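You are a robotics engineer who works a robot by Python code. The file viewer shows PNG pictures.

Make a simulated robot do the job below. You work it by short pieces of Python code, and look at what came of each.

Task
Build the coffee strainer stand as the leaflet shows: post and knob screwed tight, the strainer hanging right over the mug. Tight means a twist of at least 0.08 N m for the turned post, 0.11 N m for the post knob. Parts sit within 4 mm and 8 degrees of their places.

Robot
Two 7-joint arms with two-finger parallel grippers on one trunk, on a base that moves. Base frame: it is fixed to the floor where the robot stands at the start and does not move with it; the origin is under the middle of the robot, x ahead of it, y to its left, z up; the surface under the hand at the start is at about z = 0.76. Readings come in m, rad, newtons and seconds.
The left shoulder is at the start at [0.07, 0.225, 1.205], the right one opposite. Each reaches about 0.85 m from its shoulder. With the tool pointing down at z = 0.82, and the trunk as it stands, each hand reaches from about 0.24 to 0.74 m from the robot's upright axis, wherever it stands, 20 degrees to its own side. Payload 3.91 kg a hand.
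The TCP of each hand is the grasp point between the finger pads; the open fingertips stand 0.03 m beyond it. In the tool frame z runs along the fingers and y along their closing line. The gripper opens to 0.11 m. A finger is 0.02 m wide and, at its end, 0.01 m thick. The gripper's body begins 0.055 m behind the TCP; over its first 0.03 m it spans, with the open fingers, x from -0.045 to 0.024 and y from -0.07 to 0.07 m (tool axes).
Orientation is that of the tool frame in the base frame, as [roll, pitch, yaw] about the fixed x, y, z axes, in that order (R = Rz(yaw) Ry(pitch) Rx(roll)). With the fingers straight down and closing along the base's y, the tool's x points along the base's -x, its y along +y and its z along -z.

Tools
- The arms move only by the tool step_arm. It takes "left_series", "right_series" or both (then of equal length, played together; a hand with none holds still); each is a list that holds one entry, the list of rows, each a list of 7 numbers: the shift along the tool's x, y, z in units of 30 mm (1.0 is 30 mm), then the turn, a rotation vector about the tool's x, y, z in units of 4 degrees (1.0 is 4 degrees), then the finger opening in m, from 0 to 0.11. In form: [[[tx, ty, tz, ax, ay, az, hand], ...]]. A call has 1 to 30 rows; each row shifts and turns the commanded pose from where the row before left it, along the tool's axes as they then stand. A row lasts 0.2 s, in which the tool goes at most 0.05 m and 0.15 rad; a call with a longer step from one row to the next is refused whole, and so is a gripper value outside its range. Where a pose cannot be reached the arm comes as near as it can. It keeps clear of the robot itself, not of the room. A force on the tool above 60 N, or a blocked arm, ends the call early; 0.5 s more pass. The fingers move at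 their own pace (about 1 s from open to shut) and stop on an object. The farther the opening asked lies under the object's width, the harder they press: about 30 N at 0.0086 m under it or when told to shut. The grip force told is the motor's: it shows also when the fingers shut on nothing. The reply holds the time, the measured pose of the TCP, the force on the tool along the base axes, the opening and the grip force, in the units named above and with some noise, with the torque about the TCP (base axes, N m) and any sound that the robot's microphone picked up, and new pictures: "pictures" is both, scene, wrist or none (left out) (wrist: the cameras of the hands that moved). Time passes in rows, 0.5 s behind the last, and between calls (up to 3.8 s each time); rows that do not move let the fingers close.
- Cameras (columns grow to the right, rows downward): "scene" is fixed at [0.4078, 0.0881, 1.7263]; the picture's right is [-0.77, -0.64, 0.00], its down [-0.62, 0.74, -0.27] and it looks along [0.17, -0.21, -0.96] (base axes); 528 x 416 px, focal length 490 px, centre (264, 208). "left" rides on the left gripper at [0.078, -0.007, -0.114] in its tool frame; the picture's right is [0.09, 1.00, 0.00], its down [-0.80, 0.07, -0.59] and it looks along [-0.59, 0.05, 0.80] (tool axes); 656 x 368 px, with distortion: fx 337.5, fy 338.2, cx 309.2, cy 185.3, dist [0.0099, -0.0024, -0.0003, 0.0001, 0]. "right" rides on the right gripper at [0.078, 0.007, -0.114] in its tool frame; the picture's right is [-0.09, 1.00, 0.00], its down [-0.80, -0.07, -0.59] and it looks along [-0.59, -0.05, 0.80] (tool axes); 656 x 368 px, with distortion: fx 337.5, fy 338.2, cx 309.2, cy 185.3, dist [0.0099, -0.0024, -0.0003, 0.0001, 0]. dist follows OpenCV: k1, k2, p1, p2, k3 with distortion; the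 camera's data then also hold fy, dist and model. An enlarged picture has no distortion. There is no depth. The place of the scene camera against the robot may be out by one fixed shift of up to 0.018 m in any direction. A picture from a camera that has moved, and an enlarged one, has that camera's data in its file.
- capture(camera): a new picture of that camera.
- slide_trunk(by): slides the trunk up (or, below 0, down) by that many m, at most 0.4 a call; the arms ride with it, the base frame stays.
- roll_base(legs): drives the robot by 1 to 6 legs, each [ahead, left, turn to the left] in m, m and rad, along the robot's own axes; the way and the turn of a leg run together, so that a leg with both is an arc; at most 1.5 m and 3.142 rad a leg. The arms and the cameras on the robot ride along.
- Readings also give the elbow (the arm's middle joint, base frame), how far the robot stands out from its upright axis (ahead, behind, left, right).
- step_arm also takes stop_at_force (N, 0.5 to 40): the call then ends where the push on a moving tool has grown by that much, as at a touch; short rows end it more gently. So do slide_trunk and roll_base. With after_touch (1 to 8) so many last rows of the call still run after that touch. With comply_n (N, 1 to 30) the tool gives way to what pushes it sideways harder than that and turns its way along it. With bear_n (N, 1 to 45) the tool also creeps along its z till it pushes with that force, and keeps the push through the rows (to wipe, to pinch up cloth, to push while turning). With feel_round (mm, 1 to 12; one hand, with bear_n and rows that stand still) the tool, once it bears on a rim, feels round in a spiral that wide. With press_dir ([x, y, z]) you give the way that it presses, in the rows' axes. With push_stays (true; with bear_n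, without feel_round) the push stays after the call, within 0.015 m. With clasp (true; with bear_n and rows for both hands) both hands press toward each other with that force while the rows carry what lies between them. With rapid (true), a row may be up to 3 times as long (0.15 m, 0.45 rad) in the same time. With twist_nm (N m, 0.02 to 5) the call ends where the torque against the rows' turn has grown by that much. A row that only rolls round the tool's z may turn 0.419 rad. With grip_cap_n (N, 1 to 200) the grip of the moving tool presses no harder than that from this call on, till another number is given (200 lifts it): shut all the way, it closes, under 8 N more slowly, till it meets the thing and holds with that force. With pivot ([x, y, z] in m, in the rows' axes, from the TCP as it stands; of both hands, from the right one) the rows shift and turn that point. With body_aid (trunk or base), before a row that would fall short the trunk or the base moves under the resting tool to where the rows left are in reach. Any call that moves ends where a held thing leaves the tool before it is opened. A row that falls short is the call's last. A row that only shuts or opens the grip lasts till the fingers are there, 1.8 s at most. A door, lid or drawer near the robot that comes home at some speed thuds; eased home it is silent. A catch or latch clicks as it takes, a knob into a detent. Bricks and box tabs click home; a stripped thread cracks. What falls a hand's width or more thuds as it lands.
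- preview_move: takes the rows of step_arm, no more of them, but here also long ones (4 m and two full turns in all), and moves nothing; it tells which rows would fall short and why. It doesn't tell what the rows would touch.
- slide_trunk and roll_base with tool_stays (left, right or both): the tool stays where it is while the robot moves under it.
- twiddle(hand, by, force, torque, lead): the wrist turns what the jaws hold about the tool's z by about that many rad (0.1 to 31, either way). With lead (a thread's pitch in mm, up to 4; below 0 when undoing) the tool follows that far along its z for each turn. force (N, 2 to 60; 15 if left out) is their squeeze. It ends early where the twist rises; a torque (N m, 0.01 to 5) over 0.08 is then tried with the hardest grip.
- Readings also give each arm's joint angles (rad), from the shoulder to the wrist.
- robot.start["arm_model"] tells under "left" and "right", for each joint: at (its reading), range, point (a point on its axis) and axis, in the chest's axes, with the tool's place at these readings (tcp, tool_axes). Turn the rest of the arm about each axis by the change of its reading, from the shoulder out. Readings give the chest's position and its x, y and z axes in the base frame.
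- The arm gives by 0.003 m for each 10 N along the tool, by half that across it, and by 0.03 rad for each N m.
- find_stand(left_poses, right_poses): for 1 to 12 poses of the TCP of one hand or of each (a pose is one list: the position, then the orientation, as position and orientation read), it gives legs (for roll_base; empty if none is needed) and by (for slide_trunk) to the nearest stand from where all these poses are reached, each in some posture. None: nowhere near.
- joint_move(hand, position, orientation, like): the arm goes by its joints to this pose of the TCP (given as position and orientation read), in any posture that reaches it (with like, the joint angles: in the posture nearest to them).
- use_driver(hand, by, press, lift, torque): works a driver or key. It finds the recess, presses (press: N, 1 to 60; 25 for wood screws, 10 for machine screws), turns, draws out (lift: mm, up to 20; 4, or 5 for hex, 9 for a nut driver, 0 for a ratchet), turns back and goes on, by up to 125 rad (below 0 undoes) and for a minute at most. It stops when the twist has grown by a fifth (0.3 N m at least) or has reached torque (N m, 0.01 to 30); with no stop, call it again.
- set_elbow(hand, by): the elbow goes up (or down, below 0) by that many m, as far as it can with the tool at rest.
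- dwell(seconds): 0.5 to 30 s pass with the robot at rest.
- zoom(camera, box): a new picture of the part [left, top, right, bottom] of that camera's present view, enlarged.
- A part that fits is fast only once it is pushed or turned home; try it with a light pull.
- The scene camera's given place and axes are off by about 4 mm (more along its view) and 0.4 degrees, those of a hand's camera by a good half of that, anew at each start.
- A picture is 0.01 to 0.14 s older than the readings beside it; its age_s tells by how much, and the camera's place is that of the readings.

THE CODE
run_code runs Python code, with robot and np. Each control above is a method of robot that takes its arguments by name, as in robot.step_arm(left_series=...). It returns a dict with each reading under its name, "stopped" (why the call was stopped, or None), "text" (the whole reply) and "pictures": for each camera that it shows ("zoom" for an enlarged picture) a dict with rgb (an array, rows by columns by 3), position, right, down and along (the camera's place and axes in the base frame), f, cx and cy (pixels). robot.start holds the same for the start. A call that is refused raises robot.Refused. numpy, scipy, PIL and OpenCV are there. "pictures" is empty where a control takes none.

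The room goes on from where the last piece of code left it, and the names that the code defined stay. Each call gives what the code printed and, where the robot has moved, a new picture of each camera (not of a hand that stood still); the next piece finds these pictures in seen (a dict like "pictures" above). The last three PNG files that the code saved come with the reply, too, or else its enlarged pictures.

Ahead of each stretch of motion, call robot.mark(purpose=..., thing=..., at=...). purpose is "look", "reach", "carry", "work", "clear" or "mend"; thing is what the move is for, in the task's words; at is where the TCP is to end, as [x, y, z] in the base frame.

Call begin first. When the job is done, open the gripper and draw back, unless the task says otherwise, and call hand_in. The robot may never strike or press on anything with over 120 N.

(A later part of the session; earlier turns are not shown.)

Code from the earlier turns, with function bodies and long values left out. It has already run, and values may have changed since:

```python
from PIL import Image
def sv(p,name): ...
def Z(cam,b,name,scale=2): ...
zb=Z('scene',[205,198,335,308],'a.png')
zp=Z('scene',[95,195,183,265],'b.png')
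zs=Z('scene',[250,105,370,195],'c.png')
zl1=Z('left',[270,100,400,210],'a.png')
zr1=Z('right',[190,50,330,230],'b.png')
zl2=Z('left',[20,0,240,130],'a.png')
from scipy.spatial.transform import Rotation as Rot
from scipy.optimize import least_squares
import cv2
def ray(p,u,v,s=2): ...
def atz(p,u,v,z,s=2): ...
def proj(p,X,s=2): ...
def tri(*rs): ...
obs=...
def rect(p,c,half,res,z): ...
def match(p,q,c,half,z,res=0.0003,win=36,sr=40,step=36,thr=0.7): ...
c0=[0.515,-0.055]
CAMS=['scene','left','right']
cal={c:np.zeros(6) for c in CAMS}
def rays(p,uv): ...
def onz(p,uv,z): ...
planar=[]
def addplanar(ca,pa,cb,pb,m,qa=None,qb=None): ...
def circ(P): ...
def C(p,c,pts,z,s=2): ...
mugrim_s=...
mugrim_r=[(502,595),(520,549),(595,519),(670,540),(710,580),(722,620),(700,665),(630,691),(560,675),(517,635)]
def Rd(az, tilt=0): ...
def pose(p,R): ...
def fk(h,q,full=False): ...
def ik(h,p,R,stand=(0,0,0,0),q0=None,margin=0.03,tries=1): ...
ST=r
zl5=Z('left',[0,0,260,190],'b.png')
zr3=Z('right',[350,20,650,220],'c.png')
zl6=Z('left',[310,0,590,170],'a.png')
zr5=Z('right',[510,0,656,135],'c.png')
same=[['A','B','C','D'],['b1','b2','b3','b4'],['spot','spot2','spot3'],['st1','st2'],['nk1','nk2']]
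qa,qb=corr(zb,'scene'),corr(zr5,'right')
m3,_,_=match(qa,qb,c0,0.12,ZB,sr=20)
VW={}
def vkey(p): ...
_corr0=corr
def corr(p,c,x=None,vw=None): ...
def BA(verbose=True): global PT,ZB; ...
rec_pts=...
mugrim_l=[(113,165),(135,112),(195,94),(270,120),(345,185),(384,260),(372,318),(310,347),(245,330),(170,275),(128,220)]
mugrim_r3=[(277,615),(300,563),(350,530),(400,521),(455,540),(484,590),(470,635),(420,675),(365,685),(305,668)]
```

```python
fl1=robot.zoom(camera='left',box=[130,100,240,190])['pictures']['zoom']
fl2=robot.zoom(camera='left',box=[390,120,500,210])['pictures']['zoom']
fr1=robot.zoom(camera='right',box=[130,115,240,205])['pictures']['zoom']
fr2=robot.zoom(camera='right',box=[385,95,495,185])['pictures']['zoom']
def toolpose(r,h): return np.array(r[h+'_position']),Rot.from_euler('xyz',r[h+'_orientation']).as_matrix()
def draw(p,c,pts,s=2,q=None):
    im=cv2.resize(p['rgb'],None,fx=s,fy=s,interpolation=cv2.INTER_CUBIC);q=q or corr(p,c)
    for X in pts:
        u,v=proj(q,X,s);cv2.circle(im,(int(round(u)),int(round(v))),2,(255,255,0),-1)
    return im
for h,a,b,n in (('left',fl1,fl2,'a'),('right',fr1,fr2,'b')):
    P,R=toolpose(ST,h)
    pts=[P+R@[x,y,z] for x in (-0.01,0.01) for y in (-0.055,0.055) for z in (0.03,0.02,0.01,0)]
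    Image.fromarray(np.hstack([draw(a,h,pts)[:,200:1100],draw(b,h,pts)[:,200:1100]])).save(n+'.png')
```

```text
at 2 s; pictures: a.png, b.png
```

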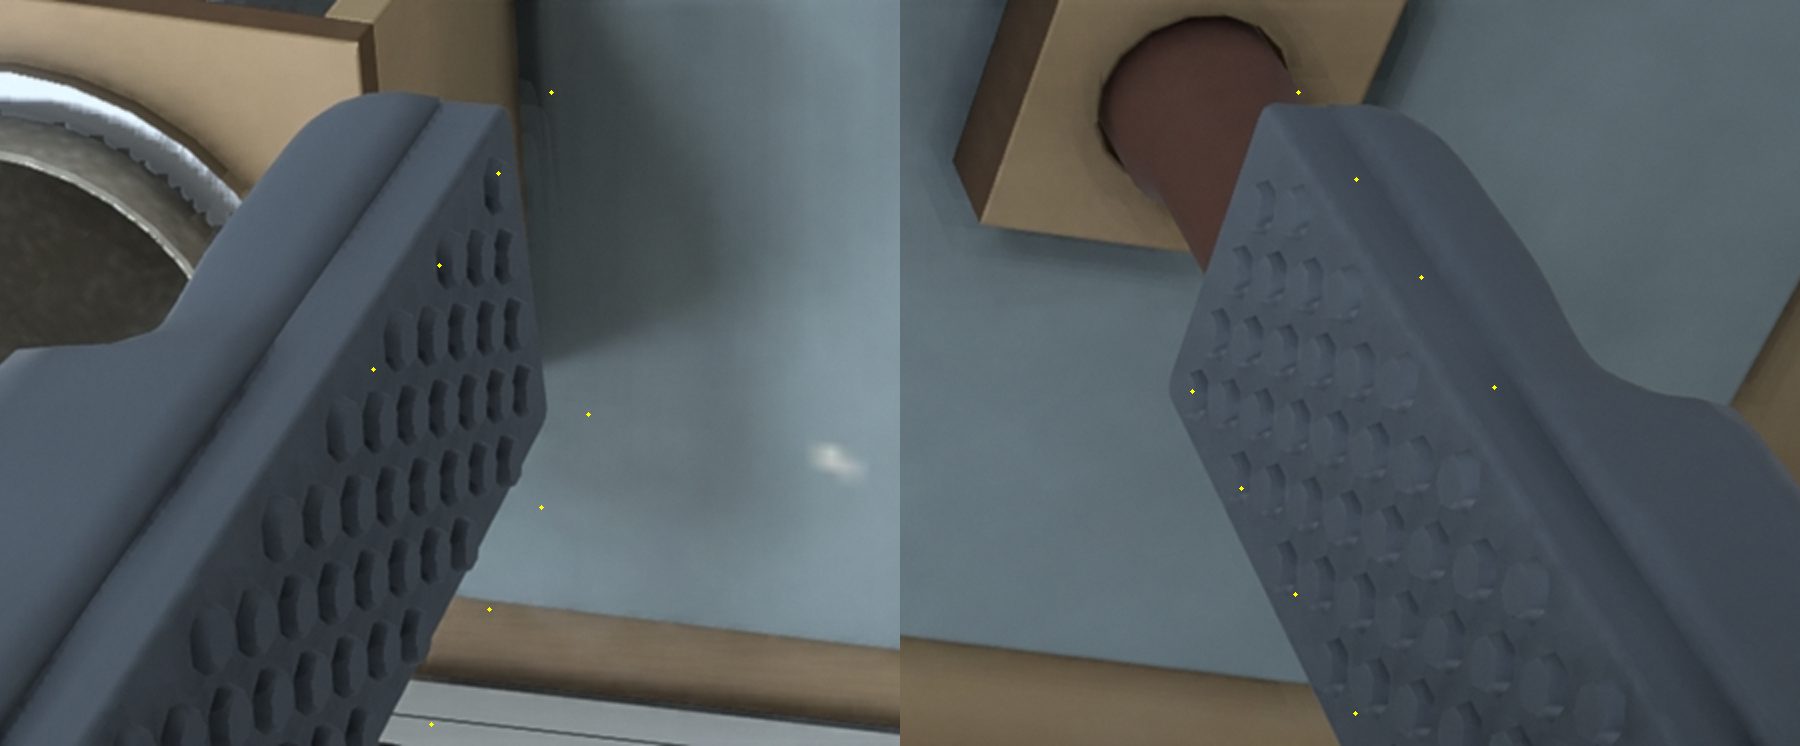

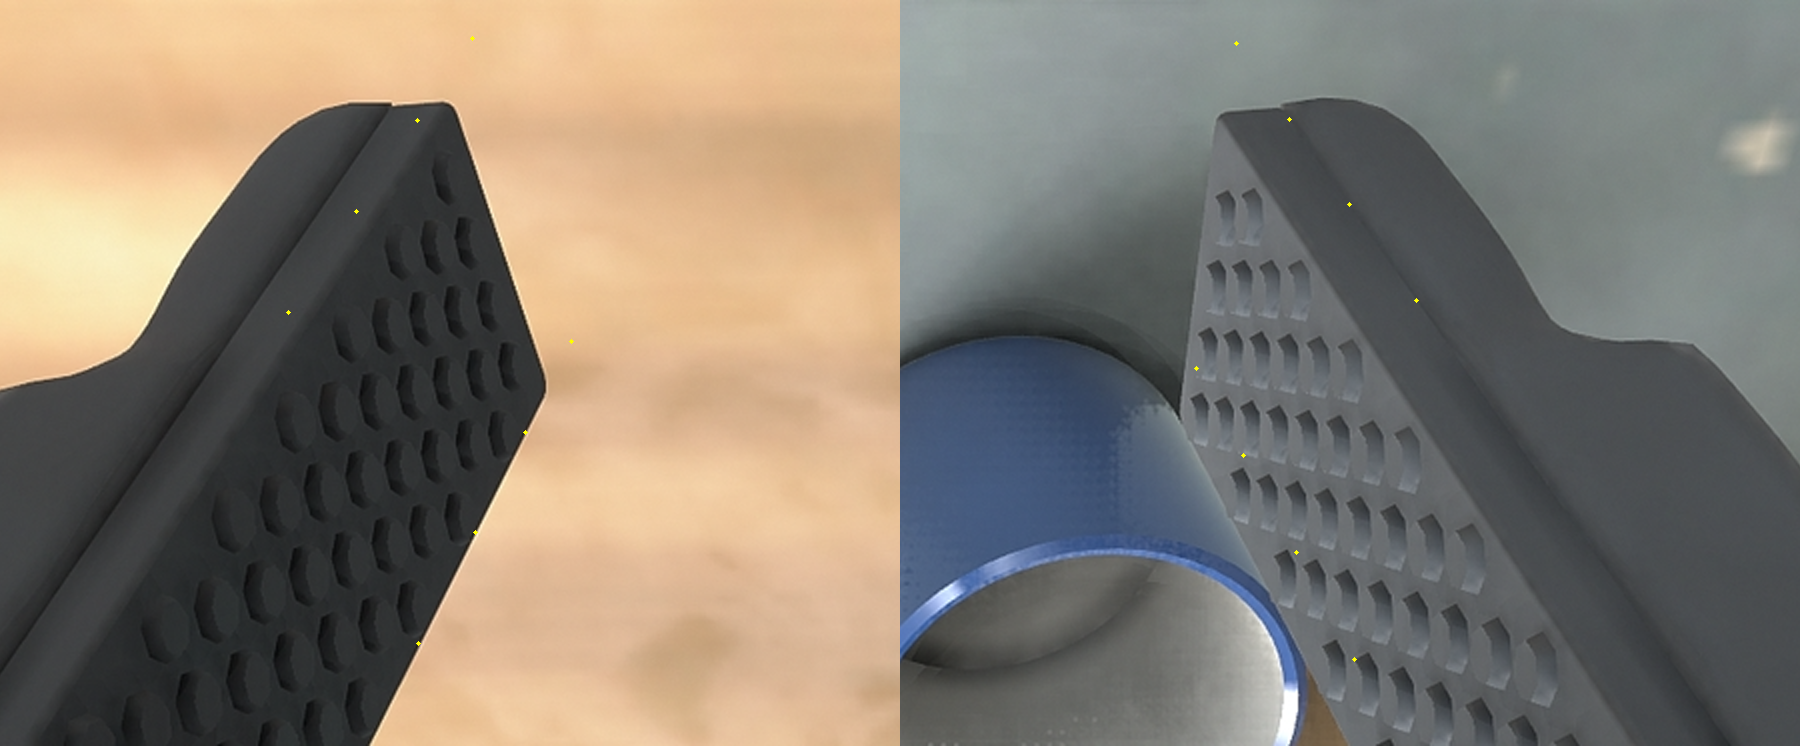

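```python
def camR(p): return np.stack([p['right'],p['down'],p['along']],1)
MNT={}
for h in ('left','right'):
    ts=[];Rs=[]
    for r in (robot.start,ST):
        P,R=toolpose(r,h);p=r['pictures'].get(h) or seen[h]
        ts.append(R.T@(p['position']-P));Rs.append(R.T@camR(p))
    print(h,ts)
    MNT[h]=(np.mean(ts,0),Rot.from_matrix(Rs).mean().as_matrix())
def toolof(p,h):
    t,Rm=MNT[h];R=camR(p)@Rm.T;return p['position']-R@t,R
tips=[('left',fl1,706,105,1,-1),('left',fl1,748,415,-1,-1),('left',fl2,566,104,1,1),('left',fl2,468,395,-1,1),
      ('right',fr1,654,101,1,-1),('right',fr1,748,389,-1,-1),('right',fr2,518,113,1,1),('right',fr2,478,415,-1,1)]
FG=np.array([0.01,0.055,0.03])
def BA(verbose=True):
    global ZB,PT,FG
    keys=list(obs)
    vk=sorted({vkey(p) for k in keys for c,p,u,v in obs[k] if c!='scene'}|{vkey(t[4]) for t in planar if t[3]!='scene'})
    n=22+6*len(vk)
    x0=np.r_[np.concatenate([cal[c] for c in CAMS]),ZB,FG,np.concatenate([VW.get(k,np.zeros(6)) for k in vk]),np.concatenate([tri(*[ray(corr(p,c),u,v) for c,p,u,v in obs[k]])[0] for k in keys])]
    def f(x):
        C={c:x[6*i:6*i+6] for i,c in enumerate(CAMS)};z=x[18];g=x[19:22];P=dict(zip(keys,x[n:].reshape(-1,3)));V=dict(zip(vk,x[22:n].reshape(-1,6)))
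        cache={}
        def cc(p,c):
            if id(p) not in cache: cache[id(p)]=corr(p,c,C[c],V)
            return cache[id(p)]
        r=[C['scene'][:3]/0.009,C['scene'][3:]/0.005,(g-[0.01,0.055,0.03])/[0.001,0.0007,0.001]]
        for c in CAMS[1:]: r+=[C[c][:3]/0.0018,C[c][3:]/0.003]
        for v in V.values(): r+=[v[:3]/0.0005,v[3:]/0.0015]
        for h,p,u,v,sx,sy in tips:
            Pt,Rt=toolof(p,h);o,d=ray(_corr0(p,h,C[h]),u,v);e=Pt+Rt@(g*[sx,sy,1])-o;r.append((e-d*(e@d))/0.0003)
        for ca,pa,ua,cb,pb,ub in planar:
            r.append(((onz(cc(pa,ca),ua,z)-onz(cc(pb,cb),ub,z))[:,:2]/(0.0001*np.sqrt(len(ua)/10))).ravel())
        for k in keys:
            for c,p,u,v in obs[k]:
                o,d=ray(cc(p,c),u,v);e=P[k]-o;r.append((e-d*(e@d))/0.0004)
        for s in same:
            zz=np.array([P[k][2] for k in s]);r.append((zz-zz.mean())/0.0004)
        return np.concatenate(r)
    s=least_squares(f,x0,x_scale=0.001,max_nfev=12)
    for i,c in enumerate(CAMS): cal[c]=s.x[6*i:6*i+6]
    VW.update(zip(vk,s.x[22:n].reshape(-1,6)))
    ZB=s.x[18];FG=s.x[19:22];PT=dict(zip(keys,s.x[n:].reshape(-1,3)))
    if verbose:
        for c in CAMS: print(c,cal[c][:3]*1000,np.degrees(cal[c][3:]))
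        for k in vk: print(' view',np.array(k),np.round(VW[k]*1000,2))
        print('ZB',ZB,'FG',FG,'cost',s.cost)
        for k in keys: print(k,*tri(*[ray(corr(p,c),u,v) for c,p,u,v in obs[k]]))
BA()
print('recess',C(zb,'scene',rec_pts,ZB))
for z in [0.824,0.828]:
    print('mug',z,C(zs,'scene',mugrim_s,z),C(zr1,'right',mugrim_r,z),C(zl5,'left',mugrim_l,z),C(zr3,'right',mugrim_r3,z))
```

```text
left [array([ 0.0771, -0.008 , -0.1127]), array([ 0.0775, -0.0086, -0.1122])]
right [array([ 0.0784,  0.0062, -0.1136]), array([ 0.0747,  0.0074, -0.113 ])]
scene [-5.3398 -5.6964  4.0393] [-0.2291  0.0499 -0.0362]
left [-0.4907 -1.2417  1.8595] [ 0.079   0.0536 -0.0491]
right [ 2.8018  0.4047 -0.9013] [ 0.1382  0.0026 -0.1763]
 view [ 0.2953 -0.3186  1.1263] [-0.53  0.36 -0.95 -0.5  -1.22 -0.24]
 view [ 0.3059 -0.2173  1.1275] [ 0.54 -0.11  0.89  0.79  0.85 -0.7 ]
 view [0.4145 0.1351 1.1639] [-0.05 -0.12  0.28  0.09  0.19 -0.01]
 view [ 0.5053 -0.0173  1.1641] [-0.08 -0.03 -0.15  0.31 -0.12  0.03]
ZB 0.7854623509796692 FG [0.0096 0.0552 0.0296] cost 31.209528997167453
A [ 0.4201 -0.1154  0.7707] [0.22, 0.22]
B [0.4884 0.0594 0.7725] [0.35, 0.2, 0.37]
C [0.6165 0.0093 0.7718] [0.1, 0.04, 0.07]
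D [ 0.5481 -0.1657  0.7725] [0.5, 0.28, 0.24, 0.14, 0.13]
stud [ 0.5342 -0.0106  0.7988] [0.01, 0.01]
b1 [0.6932 0.0661 0.7881] [0.16, 0.05, 0.2]
b2 [0.7115 0.1123 0.7874] [0.12, 0.07, 0.1]
b3 [0.7572 0.0944 0.7878] [0.06, 0.06]
b4 [0.739  0.0483 0.7882] [0.22, 0.22, 0.08]
spot [ 0.5233 -0.1903  0.7674] [0.2, 0.22, 0.1, 0.18]
spot2 [ 0.4444 -0.0442  0.768 ] [0.26, 0.26]
st1 [ 0.5798 -0.2614  0.8333] [0.02, 0.02]
st2 [ 0.6105 -0.1835  0.8321] [0.13, 0.13]
spot3 [ 0.6042 -0.1374  0.7678] [0.61, 0.06, 0.08, 0.39, 0.18]
nk1 [0.638  0.1787 0.7773] [0.19, 0.19]
nk2 [0.646  0.2    0.7766] [0.01, 0.01]
recess (array([ 0.5057, -0.0857]), np.float64(0.0661), 0.23)
mug 0.824 (array([ 0.5379, -0.3029]), np.float64(0.0597), 0.14) (array([ 0.5391, -0.3026]), np.float64(0.0597), 0.46) (array([ 0.5378, -0.3035]), np.float64(0.0594), 0.45) (array([ 0.5392, -0.3026]), np.float64(0.0602), 0.34)
mug 0.828 (array([ 0.5374, -0.3012]), np.float64(0.0594), 0.14) (array([ 0.536 , -0.3014]), np.float64(0.0589), 0.45) (array([ 0.5374, -0.3001]), np.float64(0.0587), 0.45) (array([ 0.536 , -0.3028]), np.float64(0.0594), 0.34)
at 2 s; pictures: none, as the robot has not moved
```

```python
for i in range(3):
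    r=robot.capture(camera='right');p=r['pictures']['right'];print(r['text'],p['position'],p['along'])
print(seen['right']['position'],ST['pictures'].keys())
for r,t in ((robot.start,'start'),(ST,'now')):
  for h in ('left','right'):
    P,R=toolpose(r,h);p=r['pictures'].get(h) or seen[h]
    Pc,Rc=fk(h,r[h+'_joint angles']);A=np.array(r['chest axes'])
    if t=='now' and A[0,1]>0: A=A.T
    print(t,h,'read',P,'fk',np.array(r['chest position'])+A.T@Pc if A[0,1]<0 else np.array(r['chest position'])+A@Pc,'cam',p['position']-R@[0.078,0.007*(1 if h=='right' else -1),-0.114])
```

```text
taken [ 0.2953 -0.3186  1.1263] [ 0.546  -0.2287 -0.8059]
taken [ 0.2953 -0.3186  1.1263] [ 0.546  -0.2287 -0.8059]
taken [ 0.2953 -0.3186  1.1263] [ 0.546  -0.2287 -0.8059]
[ 0.2953 -0.3186  1.1263] dict_keys(['scene'])
start left read [0.4913 0.1432 1.051 ] fk [0.4882 0.1421 1.0573] cam [0.4922 0.1422 1.0497]
start right read [ 0.3841 -0.2233  1.0137] fk [ 0.3805 -0.2243  1.0181] cam [ 0.3837 -0.2241  1.0133]
now left read [ 0.5816 -0.0327  1.0518] fk [ 0.5765 -0.0305  1.0534] cam [ 0.5816 -0.0343  1.05  ]
now right read [ 0.3639 -0.3481  1.0131] fk [ 0.3623 -0.3469  1.0146] cam [ 0.3672 -0.3488  1.0121]
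at 2 s; pictures: none, as the robot has not moved
```

```python
from scipy.spatial.transform import Slerp
from scipy.ndimage import gaussian_filter1d
CMD={};WID={'left':0.11,'right':0.11};LAST=ST
CMD['left']=(np.array([0.5816,-0.0332,1.0510]),Rot.from_euler('xyz',[3.1405,-0.002,2.830]).as_matrix())
CMD['right']=(np.array([0.3655,-0.3484,1.0130]),Rot.from_euler('xyz',[3.1395,-0.0025,2.831]).as_matrix())
def path(h,wps,n=None,v=0.042,w=0.13,blend=0.02,start=None,ease=3):
    """wps: list of (pos,R,width); returns list of poses along a blended path"""
    p0,R0=start or CMD[h]
    P=[p0];Rs=[R0];W=[WID[h]]
    for p,R,wd in wps:
        P.append(P[-1] if p is None else np.array(p,float));Rs.append(Rs[-1] if R is None else R);W.append(W[-1] if wd is None else wd)
    P=np.array(P);RR=Rot.from_matrix(Rs)
    seg=np.maximum(np.maximum(np.linalg.norm(np.diff(P,axis=0),axis=1)/v,(RR[:-1].inv()*RR[1:]).magnitude()/w),1e-3)
    T=np.r_[0,np.cumsum(seg)];M=600;t=np.linspace(0,T[-1],M)
    Pd=np.stack([np.interp(t,T,P[:,k]) for k in range(3)],1)
    Q=Slerp(T,RR)(t).as_quat()
    for i in range(1,M):
        if Q[i]@Q[i-1]<0: Q[i]*=-1
    if len(wps)>1 and blend>0:
        sg=min(blend/v/T[-1]*M,M/8)
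        def sm(A):
            E=np.r_[2*A[0]-A[:0:-1],A,2*A[-1]-A[-2::-1]];return gaussian_filter1d(E,sg,axis=0)[M-1:2*M-1]
        Pd=sm(Pd);Q=sm(Q)
    if n is None:
        n=1
        while True:
            sp=np.minimum(1,np.minimum(np.arange(1,n+1),np.arange(n,0,-1))/ease)
            if sp.sum()>=T[-1] : break
            n+=1
    sp=np.minimum(1,np.minimum(np.arange(1,n+1),np.arange(n,0,-1))/ease);s=np.cumsum(sp)/sp.sum()*T[-1]
    out=[]
    for si in s:
        out.append((np.array([np.interp(si,t,Pd[:,k]) for k in range(3)]),Rot.from_quat([np.interp(si,t,Q[:,k]) for k in range(4)]).as_matrix(),float(np.interp(si,T,W))))
    return out
def torows(h,ps,start=None):
    p,R=start or CMD[h];rows=[]
    for q,S,wd in ps:
        rows.append([float(x) for x in np.r_[R.T@(q-p)/0.03,np.degrees(Rot.from_matrix(R.T@S).as_rotvec())/4,wd]]);p,R=q,S
    return rows
def show(r,hs=('left','right')):
    print('t',r['time_s'],'stopped',r['stopped'])
    for h in hs:
        P,R=toolpose(r,h)
        print(h,P,'dcmd mm',np.round((P-CMD[h][0])*1000,1),'drot deg',np.round(np.degrees(Rot.from_matrix(R@CMD[h][1].T).as_rotvec()),2),'F',r[h+'_wrist_force'],'T',r[h+'_ft_torque'],'w',r[h+'_width'],'g',r[h+'_grasp_force'],'q',r[h+'_joint angles'])
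    extra=[l for l in r['text'].split('\n') if not l.startswith(('left_','right_','time_s','trunk travel','robot x','stands out','chest'))]
    if extra: print(extra)
def run(L=None,R=None,preview=False,**kw):
    global LAST
    a={}
    if L: a['left_series']=[torows('left',L)]
    if R: a['right_series']=[torows('right',R)]
    if preview:
        r=robot.preview_move(**a);print(len(L or R),'rows:',r['text']);return r
    r=robot.step_arm(**a,**kw);LAST=r
    for h,ps in (('left',L),('right',R)):
        if ps:
            CMD[h]=(ps[-1][0],ps[-1][1]);WID[h]=ps[-1][2]
    show(r,[h for h,ps in (('left',L),('right',R)) if ps])
    return r
def hold(h,wd,n=1): return [(CMD[h][0],CMD[h][1],wd)]*n
hp,e=tri(ray(corr(zs,'scene'),850,168),ray(corr(zr1,'right'),458,668),ray(corr(zr3,'right'),222,693));MUG=np.array([0.5375,-0.3022])
print(hp,e,np.degrees(np.arctan2(*(hp[:2]-MUG)[::-1])))
REC=C(zb,'scene',rec_pts,ZB)[0];STUD=PT['stud'].copy();print('axis',np.degrees(np.arctan2(*(REC-STUD[:2])[::-1])),np.linalg.norm(REC-STUD[:2]))
q=corr(zb,'scene');e1=atz(q,175,333,ZB)-atz(q,660,76,ZB);e2=atz(q,380,755,ZB)-atz(q,890,478,ZB);print([np.degrees(np.arctan2(-e[1],-e[0])) for e in (e1,e2)])
POST=np.mean([PT[k] for k in ['b1','b2','b3','b4']],0);print(POST)
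pr=path('right',[([*MUG,0.90],Rd(260),0.086),([*MUG,0.818],Rd(260),0.086)],blend=0.015)
pl=path('left',[([*POST[:2],1.005],Rd(150),0.06)],n=len(pr))
run(pl,pr,preview=True)
for p,R,w in pr[-8:]: print(p,np.degrees(np.arctan2(R[1,0],R[0,0])))
```

```text
[ 0.5677 -0.3573  0.8078] [0.61, 1.52, 1.23] -61.278960259933875
axis -110.7563628331396 0.0803740119949518
[np.float64(-111.32756920731575), np.float64(-111.66734777653221)]
[0.7252 0.0803 0.7879]
18 rows: every row is in reach
[ 0.489  -0.3152  0.9319] -127.584520338093
[ 0.5013 -0.3119  0.9238] -120.56340550521202
[ 0.5137 -0.3086  0.9156] -113.54228943368652
[ 0.526  -0.3053  0.9075] -106.52735359533827
[ 0.536  -0.3026  0.8935] -100.83189360641646
[ 0.5375 -0.3022  0.8576] -100.00179592131548
[ 0.5375 -0.3022  0.8312] -100.0
[ 0.5375 -0.3022  0.818 ] -100.0
at 2 s; pictures: scene
```

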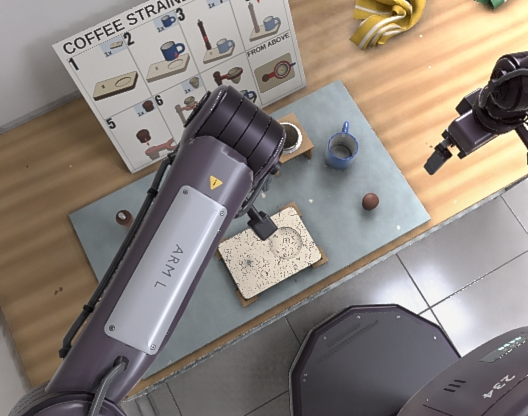

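```python
robot.mark(purpose='reach',thing='mug',at=[*map(float,MUG),0.818])
pr=path('right',[([*MUG,0.905],Rd(260),0.086),([*MUG,0.875],Rd(260),0.086)],blend=0.015)
pl=path('left',[([*POST[:2],1.005],Rd(150),0.06)],n=len(pr))
r=run(pl,pr)
```

```text
t 6.6 stopped None
left [0.7232 0.0818 1.0049] dcmd mm [-2.   1.5 -0.1] drot deg [-0.29  0.03  0.23] F [0.0, 0.4, -0.6] T [0.02, 0.03, 0.02] w 0.0599 g 0.0 q [2.122, 0.538, -2.389, 1.274, -1.208, 0.593, 2.014]
right [ 0.5371 -0.3026  0.8759] dcmd mm [-0.4 -0.4  0.9] drot deg [-0.14  0.18  0.08] F [0.2, -0.1, 0.0] T [-0.01, 0.04, 0.02] w 0.0861 g 0.2 q [1.854, 0.356, -2.225, 1.504, -1.037, 0.297, 1.005]
["left joints allow a turn about the tool's z of: [5.061, -1.047]", "right joints allow a turn about the tool's z of: [2.094, -4.189]"]
at 7 s; pictures: scene, right, left
```

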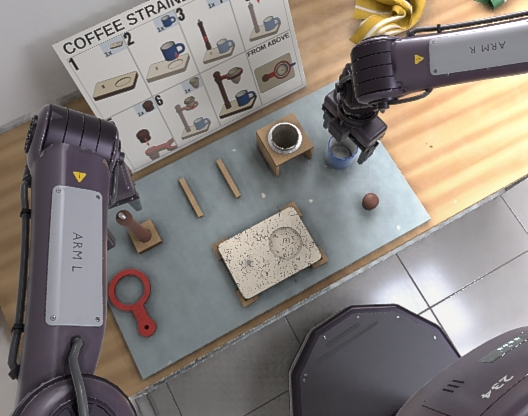

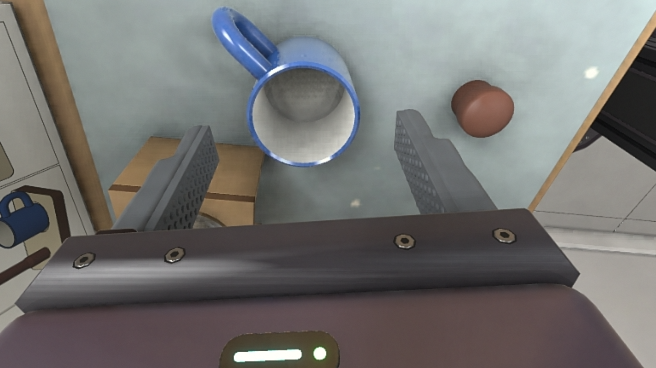

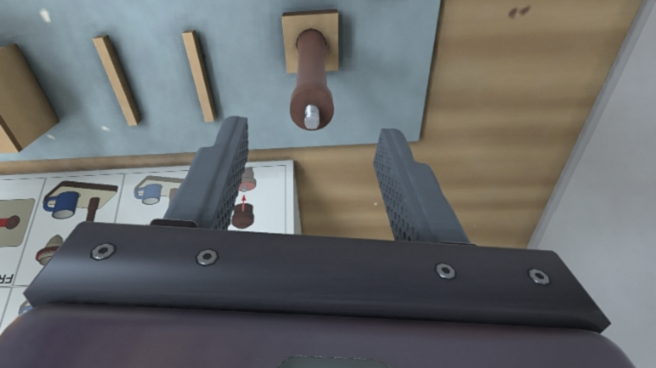

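```python
zr6=Z('right',[200,0,520,180],'a.png')
zl7=Z('left',[250,0,380,140],'b.png')
zl8=Z('left',[282,80,342,135],'c.png')
for h,p in (('right',zr6),('left',zl7)):
    print(h,CMD[h][0],p['position']-CMD[h][1]@[0.078,0.007*(1 if h=='right' else -1),-0.114],np.degrees(Rot.from_matrix(toolof(p,h)[1]@CMD[h][1].T).as_rotvec()))
```

```text
right [ 0.5375 -0.3022  0.875 ] [ 0.5379 -0.3012  0.8773] [-0.3166  0.2998 -0.0258]
left [0.7252 0.0803 1.005 ] [0.723  0.082  1.0045] [-0.3655  0.0374  0.1983]
at 7 s; pictures: a.png, b.png, c.png
```

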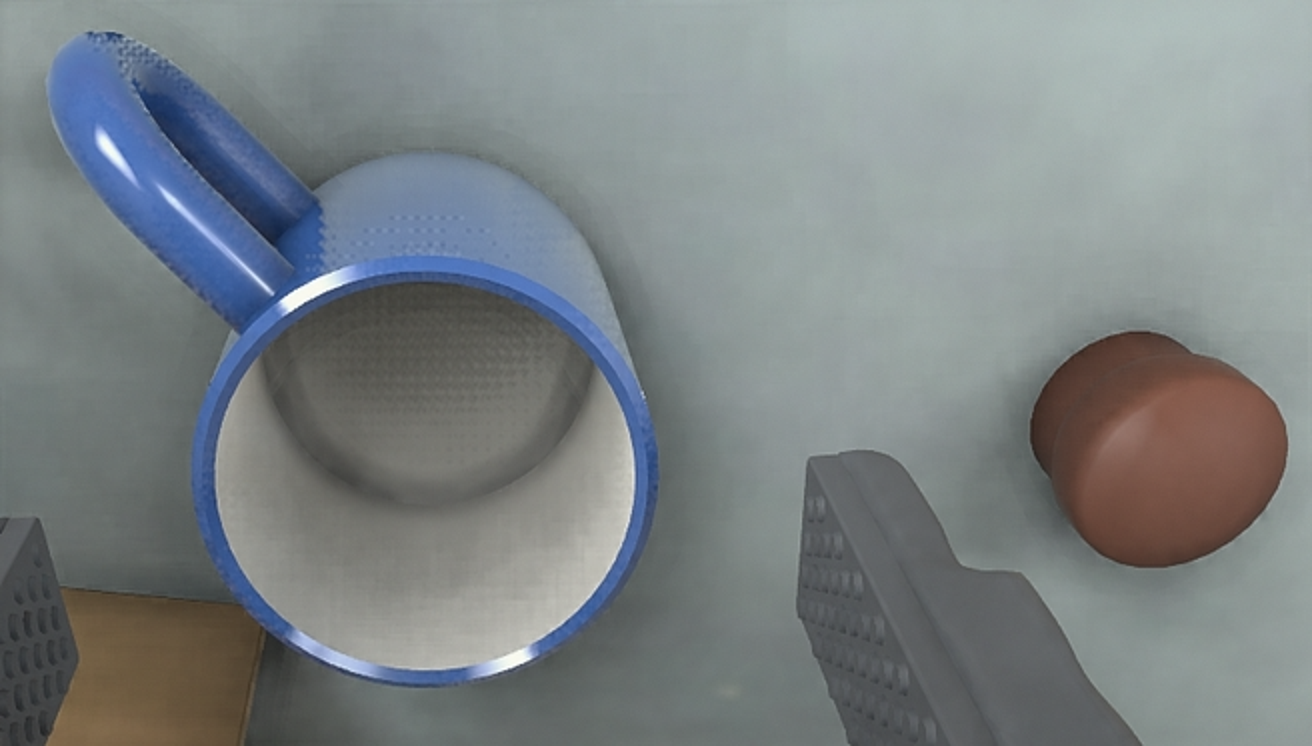

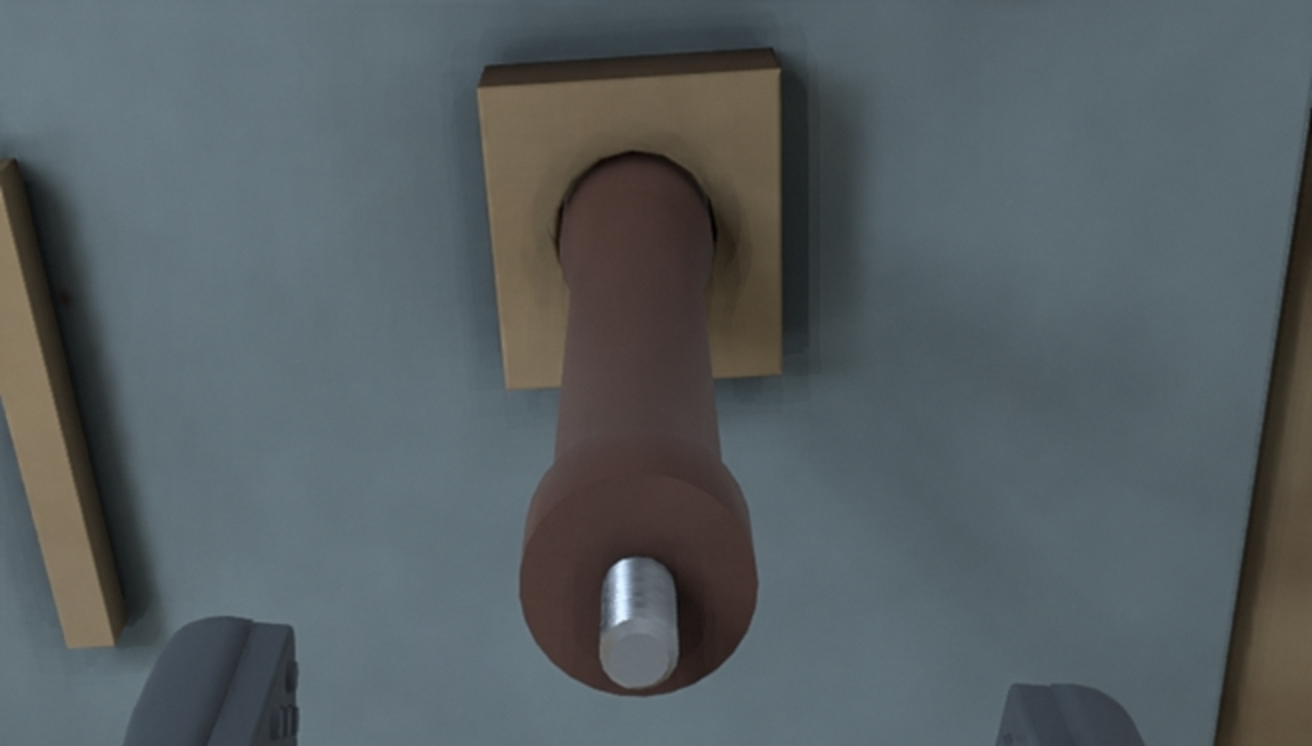

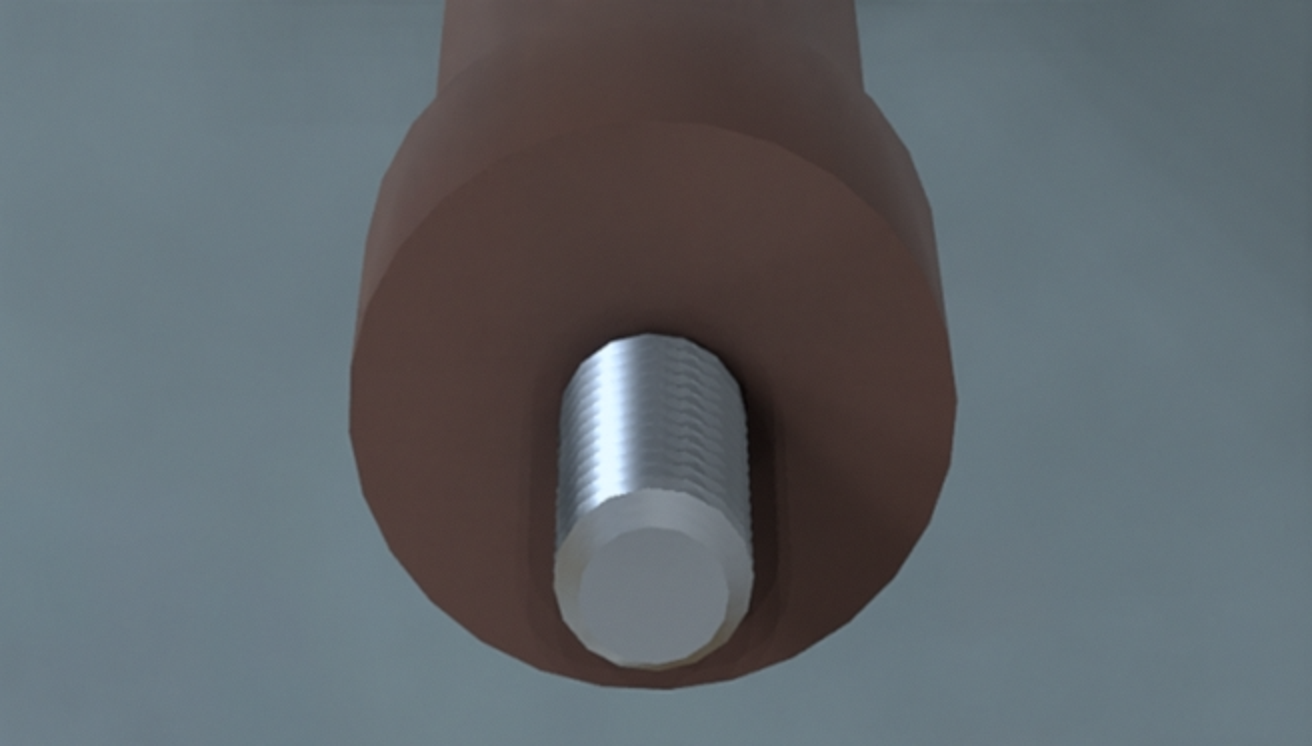

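```python
rim6=[(191,470),(215,375),(280,300),(350,267),(425,255),(500,268),(570,302),(630,370),(659,470),(640,565),(580,635),(500,677),(430,688),(350,675),(270,632),(213,560)]
for z in [0.824,0.826,0.828]: print('mug',z,C(zr6,'right',rim6,z),C(zs,'scene',mugrim_s,z))
obs['b1'].append(('left',zl7,477,88));obs['b2'].append(('left',zl7,781,69));obs['b3'].append(('left',zl7,780,374));obs['b4'].append(('left',zl7,506,389))
obs['ptop']=[('scene',zp,310,234),('left',zl8,654,595)]
BA()
ptop_s=[(345,175),(290,195),(251,260),(270,320),(330,352),(400,333),(433,270),(415,208)]
ptop_l=[(349,420),(375,275),(480,160),(655,120),(830,170),(930,290),(957,405),(940,505),(850,622),(665,689),(540,670),(430,600),(362,492)]
for z in [0.930,0.933,0.936]:
    print('post top',z,C(zp,'scene',ptop_s,z),C(zl8,'left',ptop_l,z))
print('stud dia',C(zl8,'left',[(553,575),(575,520),(650,489),(725,515),(754,580),(730,637),(655,671),(580,640)],PT['ptop'][2]-0.001))
```

```text
mug 0.824 (array([ 0.5377, -0.3012]), np.float64(0.0611), 0.12) (array([ 0.5379, -0.3029]), np.float64(0.0597), 0.14)
mug 0.826 (array([ 0.5374, -0.3021]), np.float64(0.0603), 0.12) (array([ 0.5376, -0.3021]), np.float64(0.0596), 0.14)
mug 0.828 (array([ 0.5372, -0.303 ]), np.float64(0.0596), 0.12) (array([ 0.5374, -0.3012]), np.float64(0.0594), 0.14)
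scene [-4.9544 -6.2649  3.562 ] [-0.2478  0.0099 -0.0089]
left [-0.5122 -1.3114  1.9327] [ 0.0503  0.0601 -0.0398]
right [ 2.8205  0.3858 -0.8206] [ 0.1255 -0.0085 -0.1613]
 view [ 0.2953 -0.3186  1.1263] [-0.58  0.39 -0.95 -0.57 -1.33 -0.14]
 view [ 0.3059 -0.2173  1.1275] [ 0.51 -0.07  0.91  0.7   0.77 -0.66]
 view [0.4145 0.1351 1.1639] [ 0.01 -0.01  0.27 -0.22  0.17  0.1 ]
 view [ 0.5053 -0.0173  1.1641] [-0.07  0.07 -0.17 -0.04 -0.06  0.22]
 view [0.652  0.1149 1.1185] [-0.07 -0.24  0.04  0.56  0.01 -0.21]
ZB 0.7851754084641468 FG [0.0096 0.0551 0.0295] cost 32.61674013532554
A [ 0.4204 -0.1154  0.7704] [0.22, 0.22]
B [0.4888 0.0595 0.7721] [0.34, 0.21, 0.36]
C [0.617  0.0094 0.7715] [0.1, 0.04, 0.06]
D [ 0.5485 -0.1658  0.7722] [0.51, 0.29, 0.25, 0.14, 0.13]
stud [ 0.5346 -0.0106  0.7985] [0.01, 0.01]
b1 [0.6937 0.0662 0.7881] [0.09, 0.06, 0.23, 0.1]
b2 [0.7121 0.1125 0.7872] [0.22, 0.08, 0.1, 0.28]
b3 [0.758  0.0943 0.7875] [0.13, 0.13, 0.2]
b4 [0.7397 0.0482 0.788 ] [0.21, 0.25, 0.04, 0.18]
spot [ 0.5236 -0.1904  0.767 ] [0.21, 0.23, 0.09, 0.18]
spot2 [ 0.4447 -0.0442  0.7677] [0.26, 0.26]
st1 [ 0.5802 -0.2616  0.833 ] [0.02, 0.02]
st2 [ 0.6109 -0.1837  0.8318] [0.13, 0.13]
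spot3 [ 0.6046 -0.1374  0.7675] [0.6, 0.06, 0.08, 0.39, 0.18]
nk1 [0.6385 0.1789 0.7772] [0.2, 0.2]
nk2 [0.6466 0.2001 0.7765] [0.0, 0.0]
ptop [0.7261 0.0807 0.95  ] [0.07, 0.07]
post top 0.93 (array([0.7275, 0.0807]), np.float64(0.0258), 0.23) (array([0.7273, 0.0801]), np.float64(0.0265), 0.1)
post top 0.933 (array([0.7263, 0.0807]), np.float64(0.0257), 0.23) (array([0.7261, 0.0806]), np.float64(0.026), 0.1)
post top 0.936 (array([0.7251, 0.0807]), np.float64(0.0256), 0.23) (array([0.7249, 0.0812]), np.float64(0.0256), 0.1)
stud dia (array([0.7261, 0.0807]), np.float64(0.008), 0.04)
at 7 s; pictures: none, as the robot has not moved
```

```python
MUG=np.array([0.5374,-0.3022]);REC=C(zb,'scene',rec_pts,ZB)[0];STUD=PT['stud'].copy();AX=-111.3
print(REC)
robot.mark(purpose='reach',thing='mug',at=[*map(float,MUG),0.817])
pr=path('right',[([*MUG,0.816],None,0.078)],v=0.025,ease=2)
pr+=[(pr[-1][0],pr[-1][1],0.0)]
r=run(R=pr,grip_cap_n=18)
assert r['stopped'] is None and 0.052<r['right_width']<0.064
robot.mark(purpose='carry',thing='mug',at=[*map(float,REC),0.83])
pr=path('right',[([0.535,-0.301,0.868],Rd(258),0),([0.508,-0.20,0.88],Rd(235),0),([*REC,0.872],Rd(210),0),([*REC,0.848],Rd(210),0)],v=0.035,blend=0.015)
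r=run(R=pr)
```

```text
[ 0.5061 -0.0857]
t 9.0 stopped None
right [ 0.5368 -0.3026  0.8169] dcmd mm [-0.6 -0.4  0.9] drot deg [ 0.13 -0.23  0.08] F [-0.3, 1.0, 0.2] T [0.0, 0.07, -0.03] w 0.0595 g 10.9 q [1.691, 0.346, -2.203, 1.41, -0.997, 0.197, 0.953]
["right joints allow a turn about the tool's z of: [2.269, -4.189]"]
t 10.9 stopped stopped in row 8 (right hand): the held thing left the tool; the commanded pose is now the measured one
right [ 0.5081 -0.19    0.8797] dcmd mm [   2.  -104.3   31.7] drot deg [-0.11 -0.1  23.15] F [-0.5, -1.1, 0.3] T [0.02, 0.02, 0.02] w 0.0424 g 0.0 q [1.71, 0.251, -1.951, 1.599, -1.22, 0.119, 1.677]
["right joints allow a turn about the tool's z of: [1.396, -5.061]", 'stopped in row 8 (right hand): the held thing left the tool; the commanded pose is now the measured one']
at 11 s; pictures: scene, right
```

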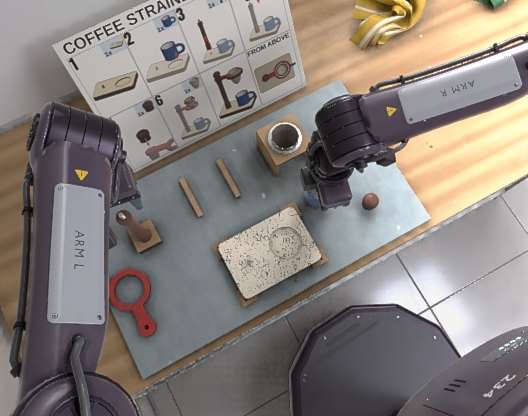

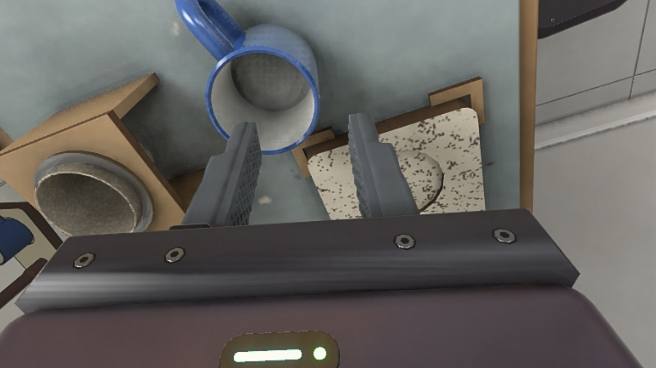

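```python
print(r['text'])
zr7=Z('right',[150,0,400,175],'a.png')
zs2=Z('scene',[250,115,380,235],'b.png')
zl9=Z('left',[0,0,200,160],'c.png')
```

```text
time_s: 10.9
left_position: [0.7235, 0.0795, 1.0072]
left_orientation: [-3.139, 0.002, 2.622]
left_wrist_force: [0.4, 0.1, 0.0]
left_ft_torque: [0.03, -0.04, -0.03]
left_width: 0.0599
left_grasp_force: 0.1
left_joint angles: [2.121, 0.536, -2.388, 1.274, -1.206, 0.59, 2.018]
left_elbow: [0.4724, 0.2357, 1.3339]
right_position: [0.5081, -0.19, 0.8797]
right_orientation: [-3.139, 0.0, -2.214]
right_wrist_force: [-0.5, -1.1, 0.3]
right_ft_torque: [0.02, 0.02, 0.02]
right_width: 0.0424
right_grasp_force: 0.0
right_joint angles: [1.71, 0.251, -1.951, 1.599, -1.22, 0.119, 1.677]
right_elbow: [0.3273, -0.3965, 1.2407]
right joints allow a turn about the tool's z of: [1.396, -5.061]
trunk travel left (down, up): [-0.702, 0.238]
robot x, y, heading: [0.0693, -0.0178, -0.314]
stands out: [0.644, 0.265, 0.446, 0.353]
chest position: [0.0752, -0.021, 1.2068]
chest axes: [[0.9522, -0.3054, -0.0051], [0.3054, 0.9522, 0.0006], [0.0047, -0.0022, 1.0]]
stopped in row 8 (right hand): the held thing left the tool; the commanded pose is now the measured one
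at 12 s; pictures: a.png, b.png, c.png
```

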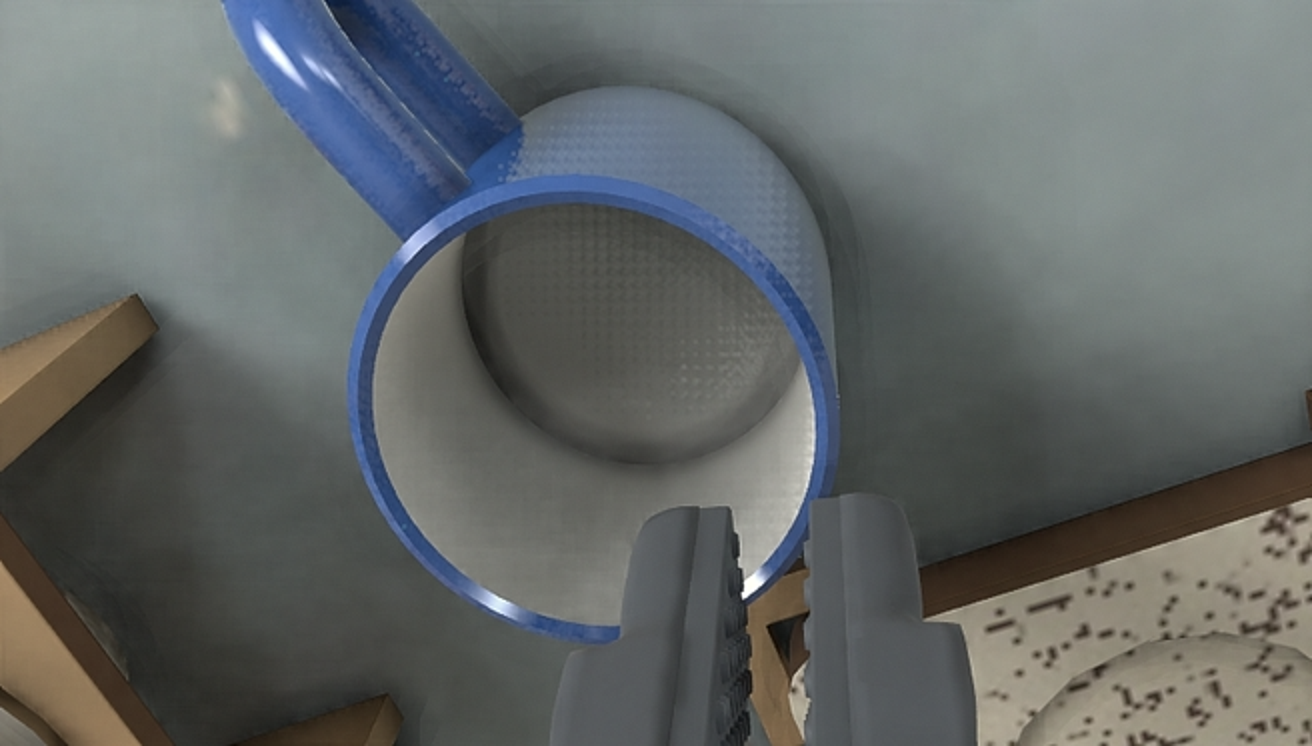

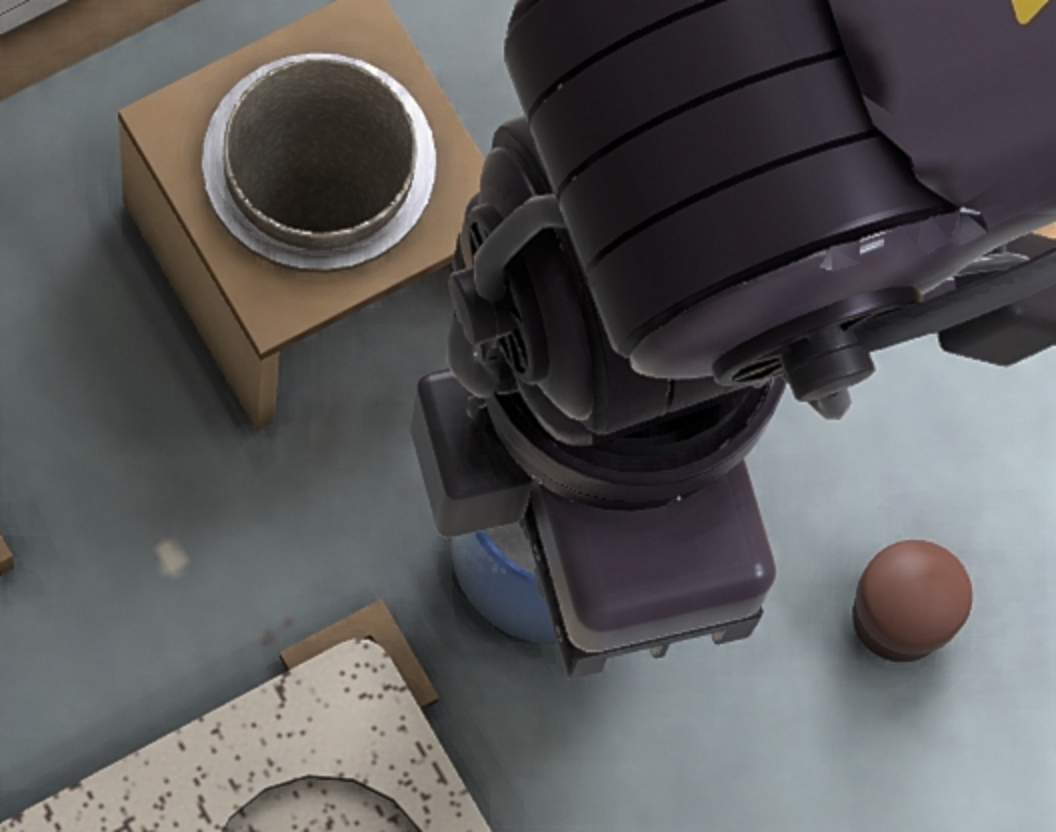

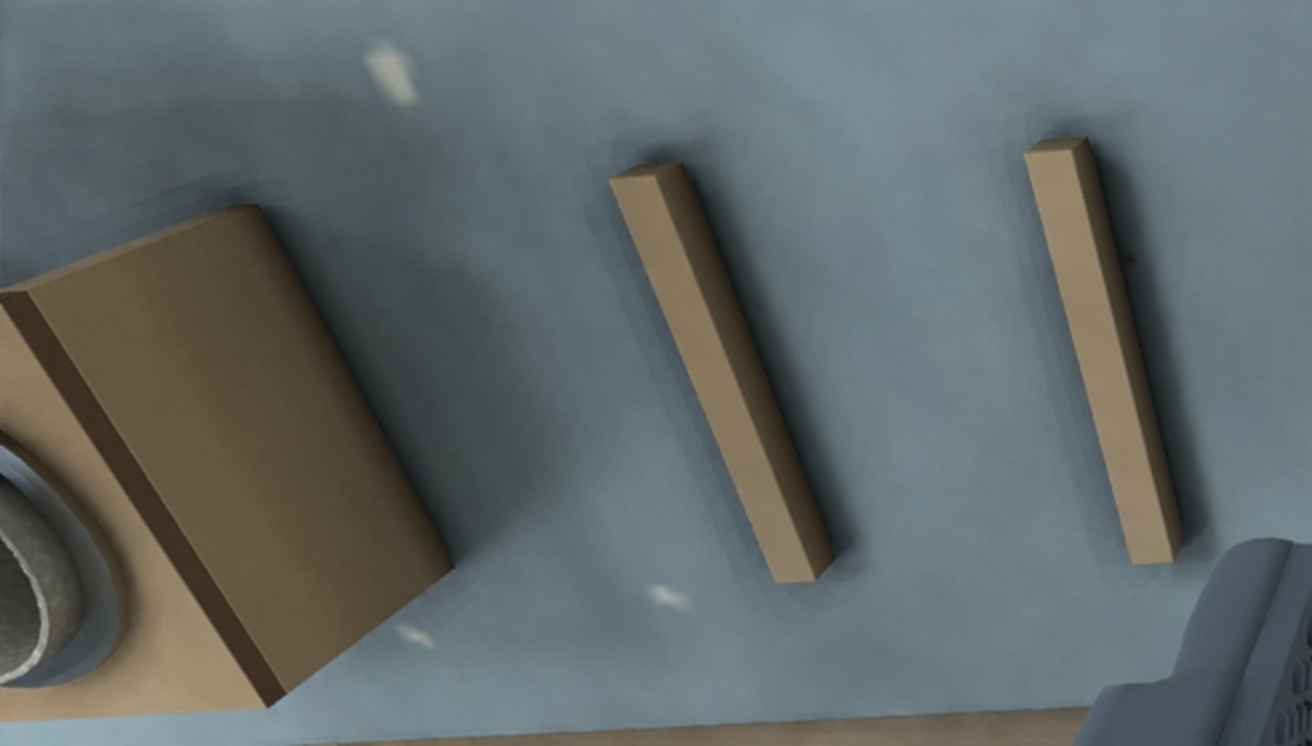

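```python
rim7=[(347,390),(362,305),(405,240),(480,192),(570,174),(660,187),(740,228),(810,305),(839,410),(828,500),(560,638),(470,605),(400,540),(360,465)]
for z in [0.825,0.827,0.829]: print(z,C(zr7,'right',rim7,z))
q=corr(zr7,'right')
M2=C(zr7,'right',rim7,0.827)[0]
h1=atz(q,436,212,0.818);h2=atz(q,268,40,0.817);print(h1,h2,[np.degrees(np.arctan2(*(h[:2]-M2)[::-1])) for h in (h1,h2)])
q6=corr(zr6,'right');print([np.degrees(np.arctan2(*(atz(q6,u,v,0.818)[:2]-MUG)[::-1])) for u,v in ((262,305),(110,150))])
print('stand foot',atz(q,137,294,0.767),atz(q,158,326,0.767),atz(q,388,695,0.767))
print('toolcam',toolof(zr7,'right')[0],r['right_position'])
n=np.array([np.cos(np.radians(-21.5)),np.sin(np.radians(-21.5))]);print('dist to stand',(PT['st1'][:2]-M2)@n)
```

```text
0.825 (array([ 0.5199, -0.2121]), np.float64(0.0603), 0.2)
0.827 (array([ 0.5192, -0.2125]), np.float64(0.0596), 0.2)
0.829 (array([ 0.5184, -0.2129]), np.float64(0.0588), 0.19)
[ 0.5171 -0.2418  0.818 ] [ 0.5173 -0.2659  0.817 ] [np.float64(-94.0760739133159), np.float64(-92.02849841070402)]
[np.float64(-61.61883583815862), np.float64(-62.18864136356523)]
stand foot [ 0.5797 -0.2637  0.767 ] [ 0.5815 -0.2587  0.767 ] [ 0.6084 -0.1909  0.767 ]
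toolcam [ 0.5077 -0.1911  0.8796] [0.5081, -0.19, 0.8797]
dist to stand 0.07491121702392065
at 12 s; pictures: none, as the robot has not moved
```

```python
def resync(r,h,R=None):
    P,Rm=toolpose(r,h);CMD[h]=(P,Rm if R is None else R)
CMD['right']=(np.array([0.5079,-0.1906,0.8796]),toolpose(r,'right')[1]);WID['right']=0.082
robot.mark(purpose='mend',thing='mug',at=[*map(float,M2),0.816])
pr=path('right',[([*M2,0.875],Rd(233),0.082)],n=6,ease=2)
pr+=path('right',[([*M2,0.815],Rd(233),0.082)],start=pr[-1][:2],v=0.025,ease=2)
pr+=[(pr[-1][0],pr[-1][1],0.0)]*3
r=run(R=pr,grip_cap_n=200)
```

```text
t 16.1 stopped None
right [ 0.5185 -0.2128  0.8149] dcmd mm [-0.7 -0.3 -0.1] drot deg [-0.18 -0.05  0.38] F [0.2, -0.5, 0.6] T [0.03, -0.02, -0.01] w 0.0588 g 29.8 q [1.599, 0.237, -2.039, 1.468, -1.114, 0.066, 1.569]
["right joints allow a turn about the tool's z of: [1.571, -4.887]"]
at 16 s; pictures: scene, right
```

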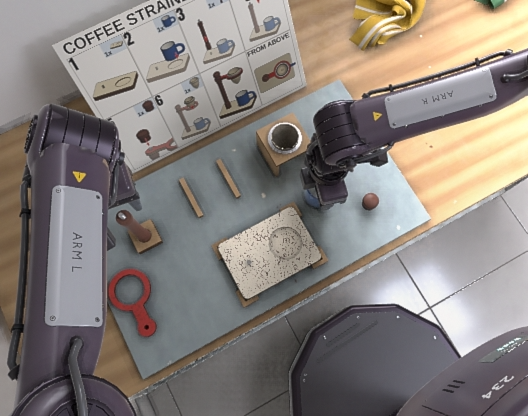

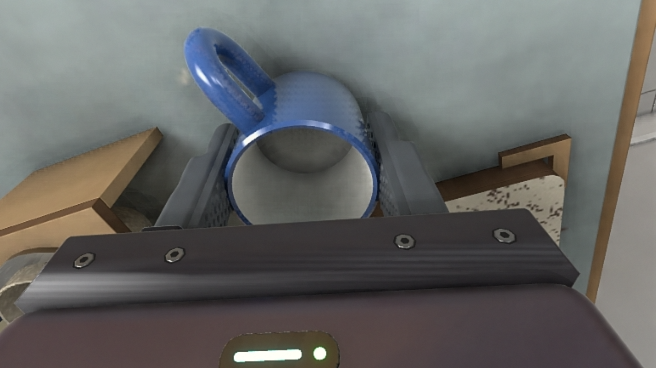

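```python
g0=robot.zoom(camera='right',box=[170,10,420,230])['pictures']['zoom']
robot.mark(purpose='carry',thing='mug',at=[*map(float,REC),0.829])
pr=path('right',[([*M2,0.846],None,0)],v=0.012,ease=2)
r=run(R=pr)
g1=robot.zoom(camera='right',box=[170,10,420,230])['pictures']['zoom']
Image.fromarray(np.hstack([g0['rgb'],g1['rgb']])).save('a.png')
```

```text
t 17.2 stopped None
right [ 0.5187 -0.2098  0.8469] dcmd mm [-0.5  2.7  0.9] drot deg [-0.25 -0.14  0.38] F [0.2, 0.3, -0.7] T [-0.02, -0.02, 0.02] w 0.0588 g 30.0 q [1.682, 0.255, -2.025, 1.529, -1.148, 0.119, 1.606]
["right joints allow a turn about the tool's z of: [1.571, -4.887]"]
at 17 s; pictures: scene, right, a.png
```

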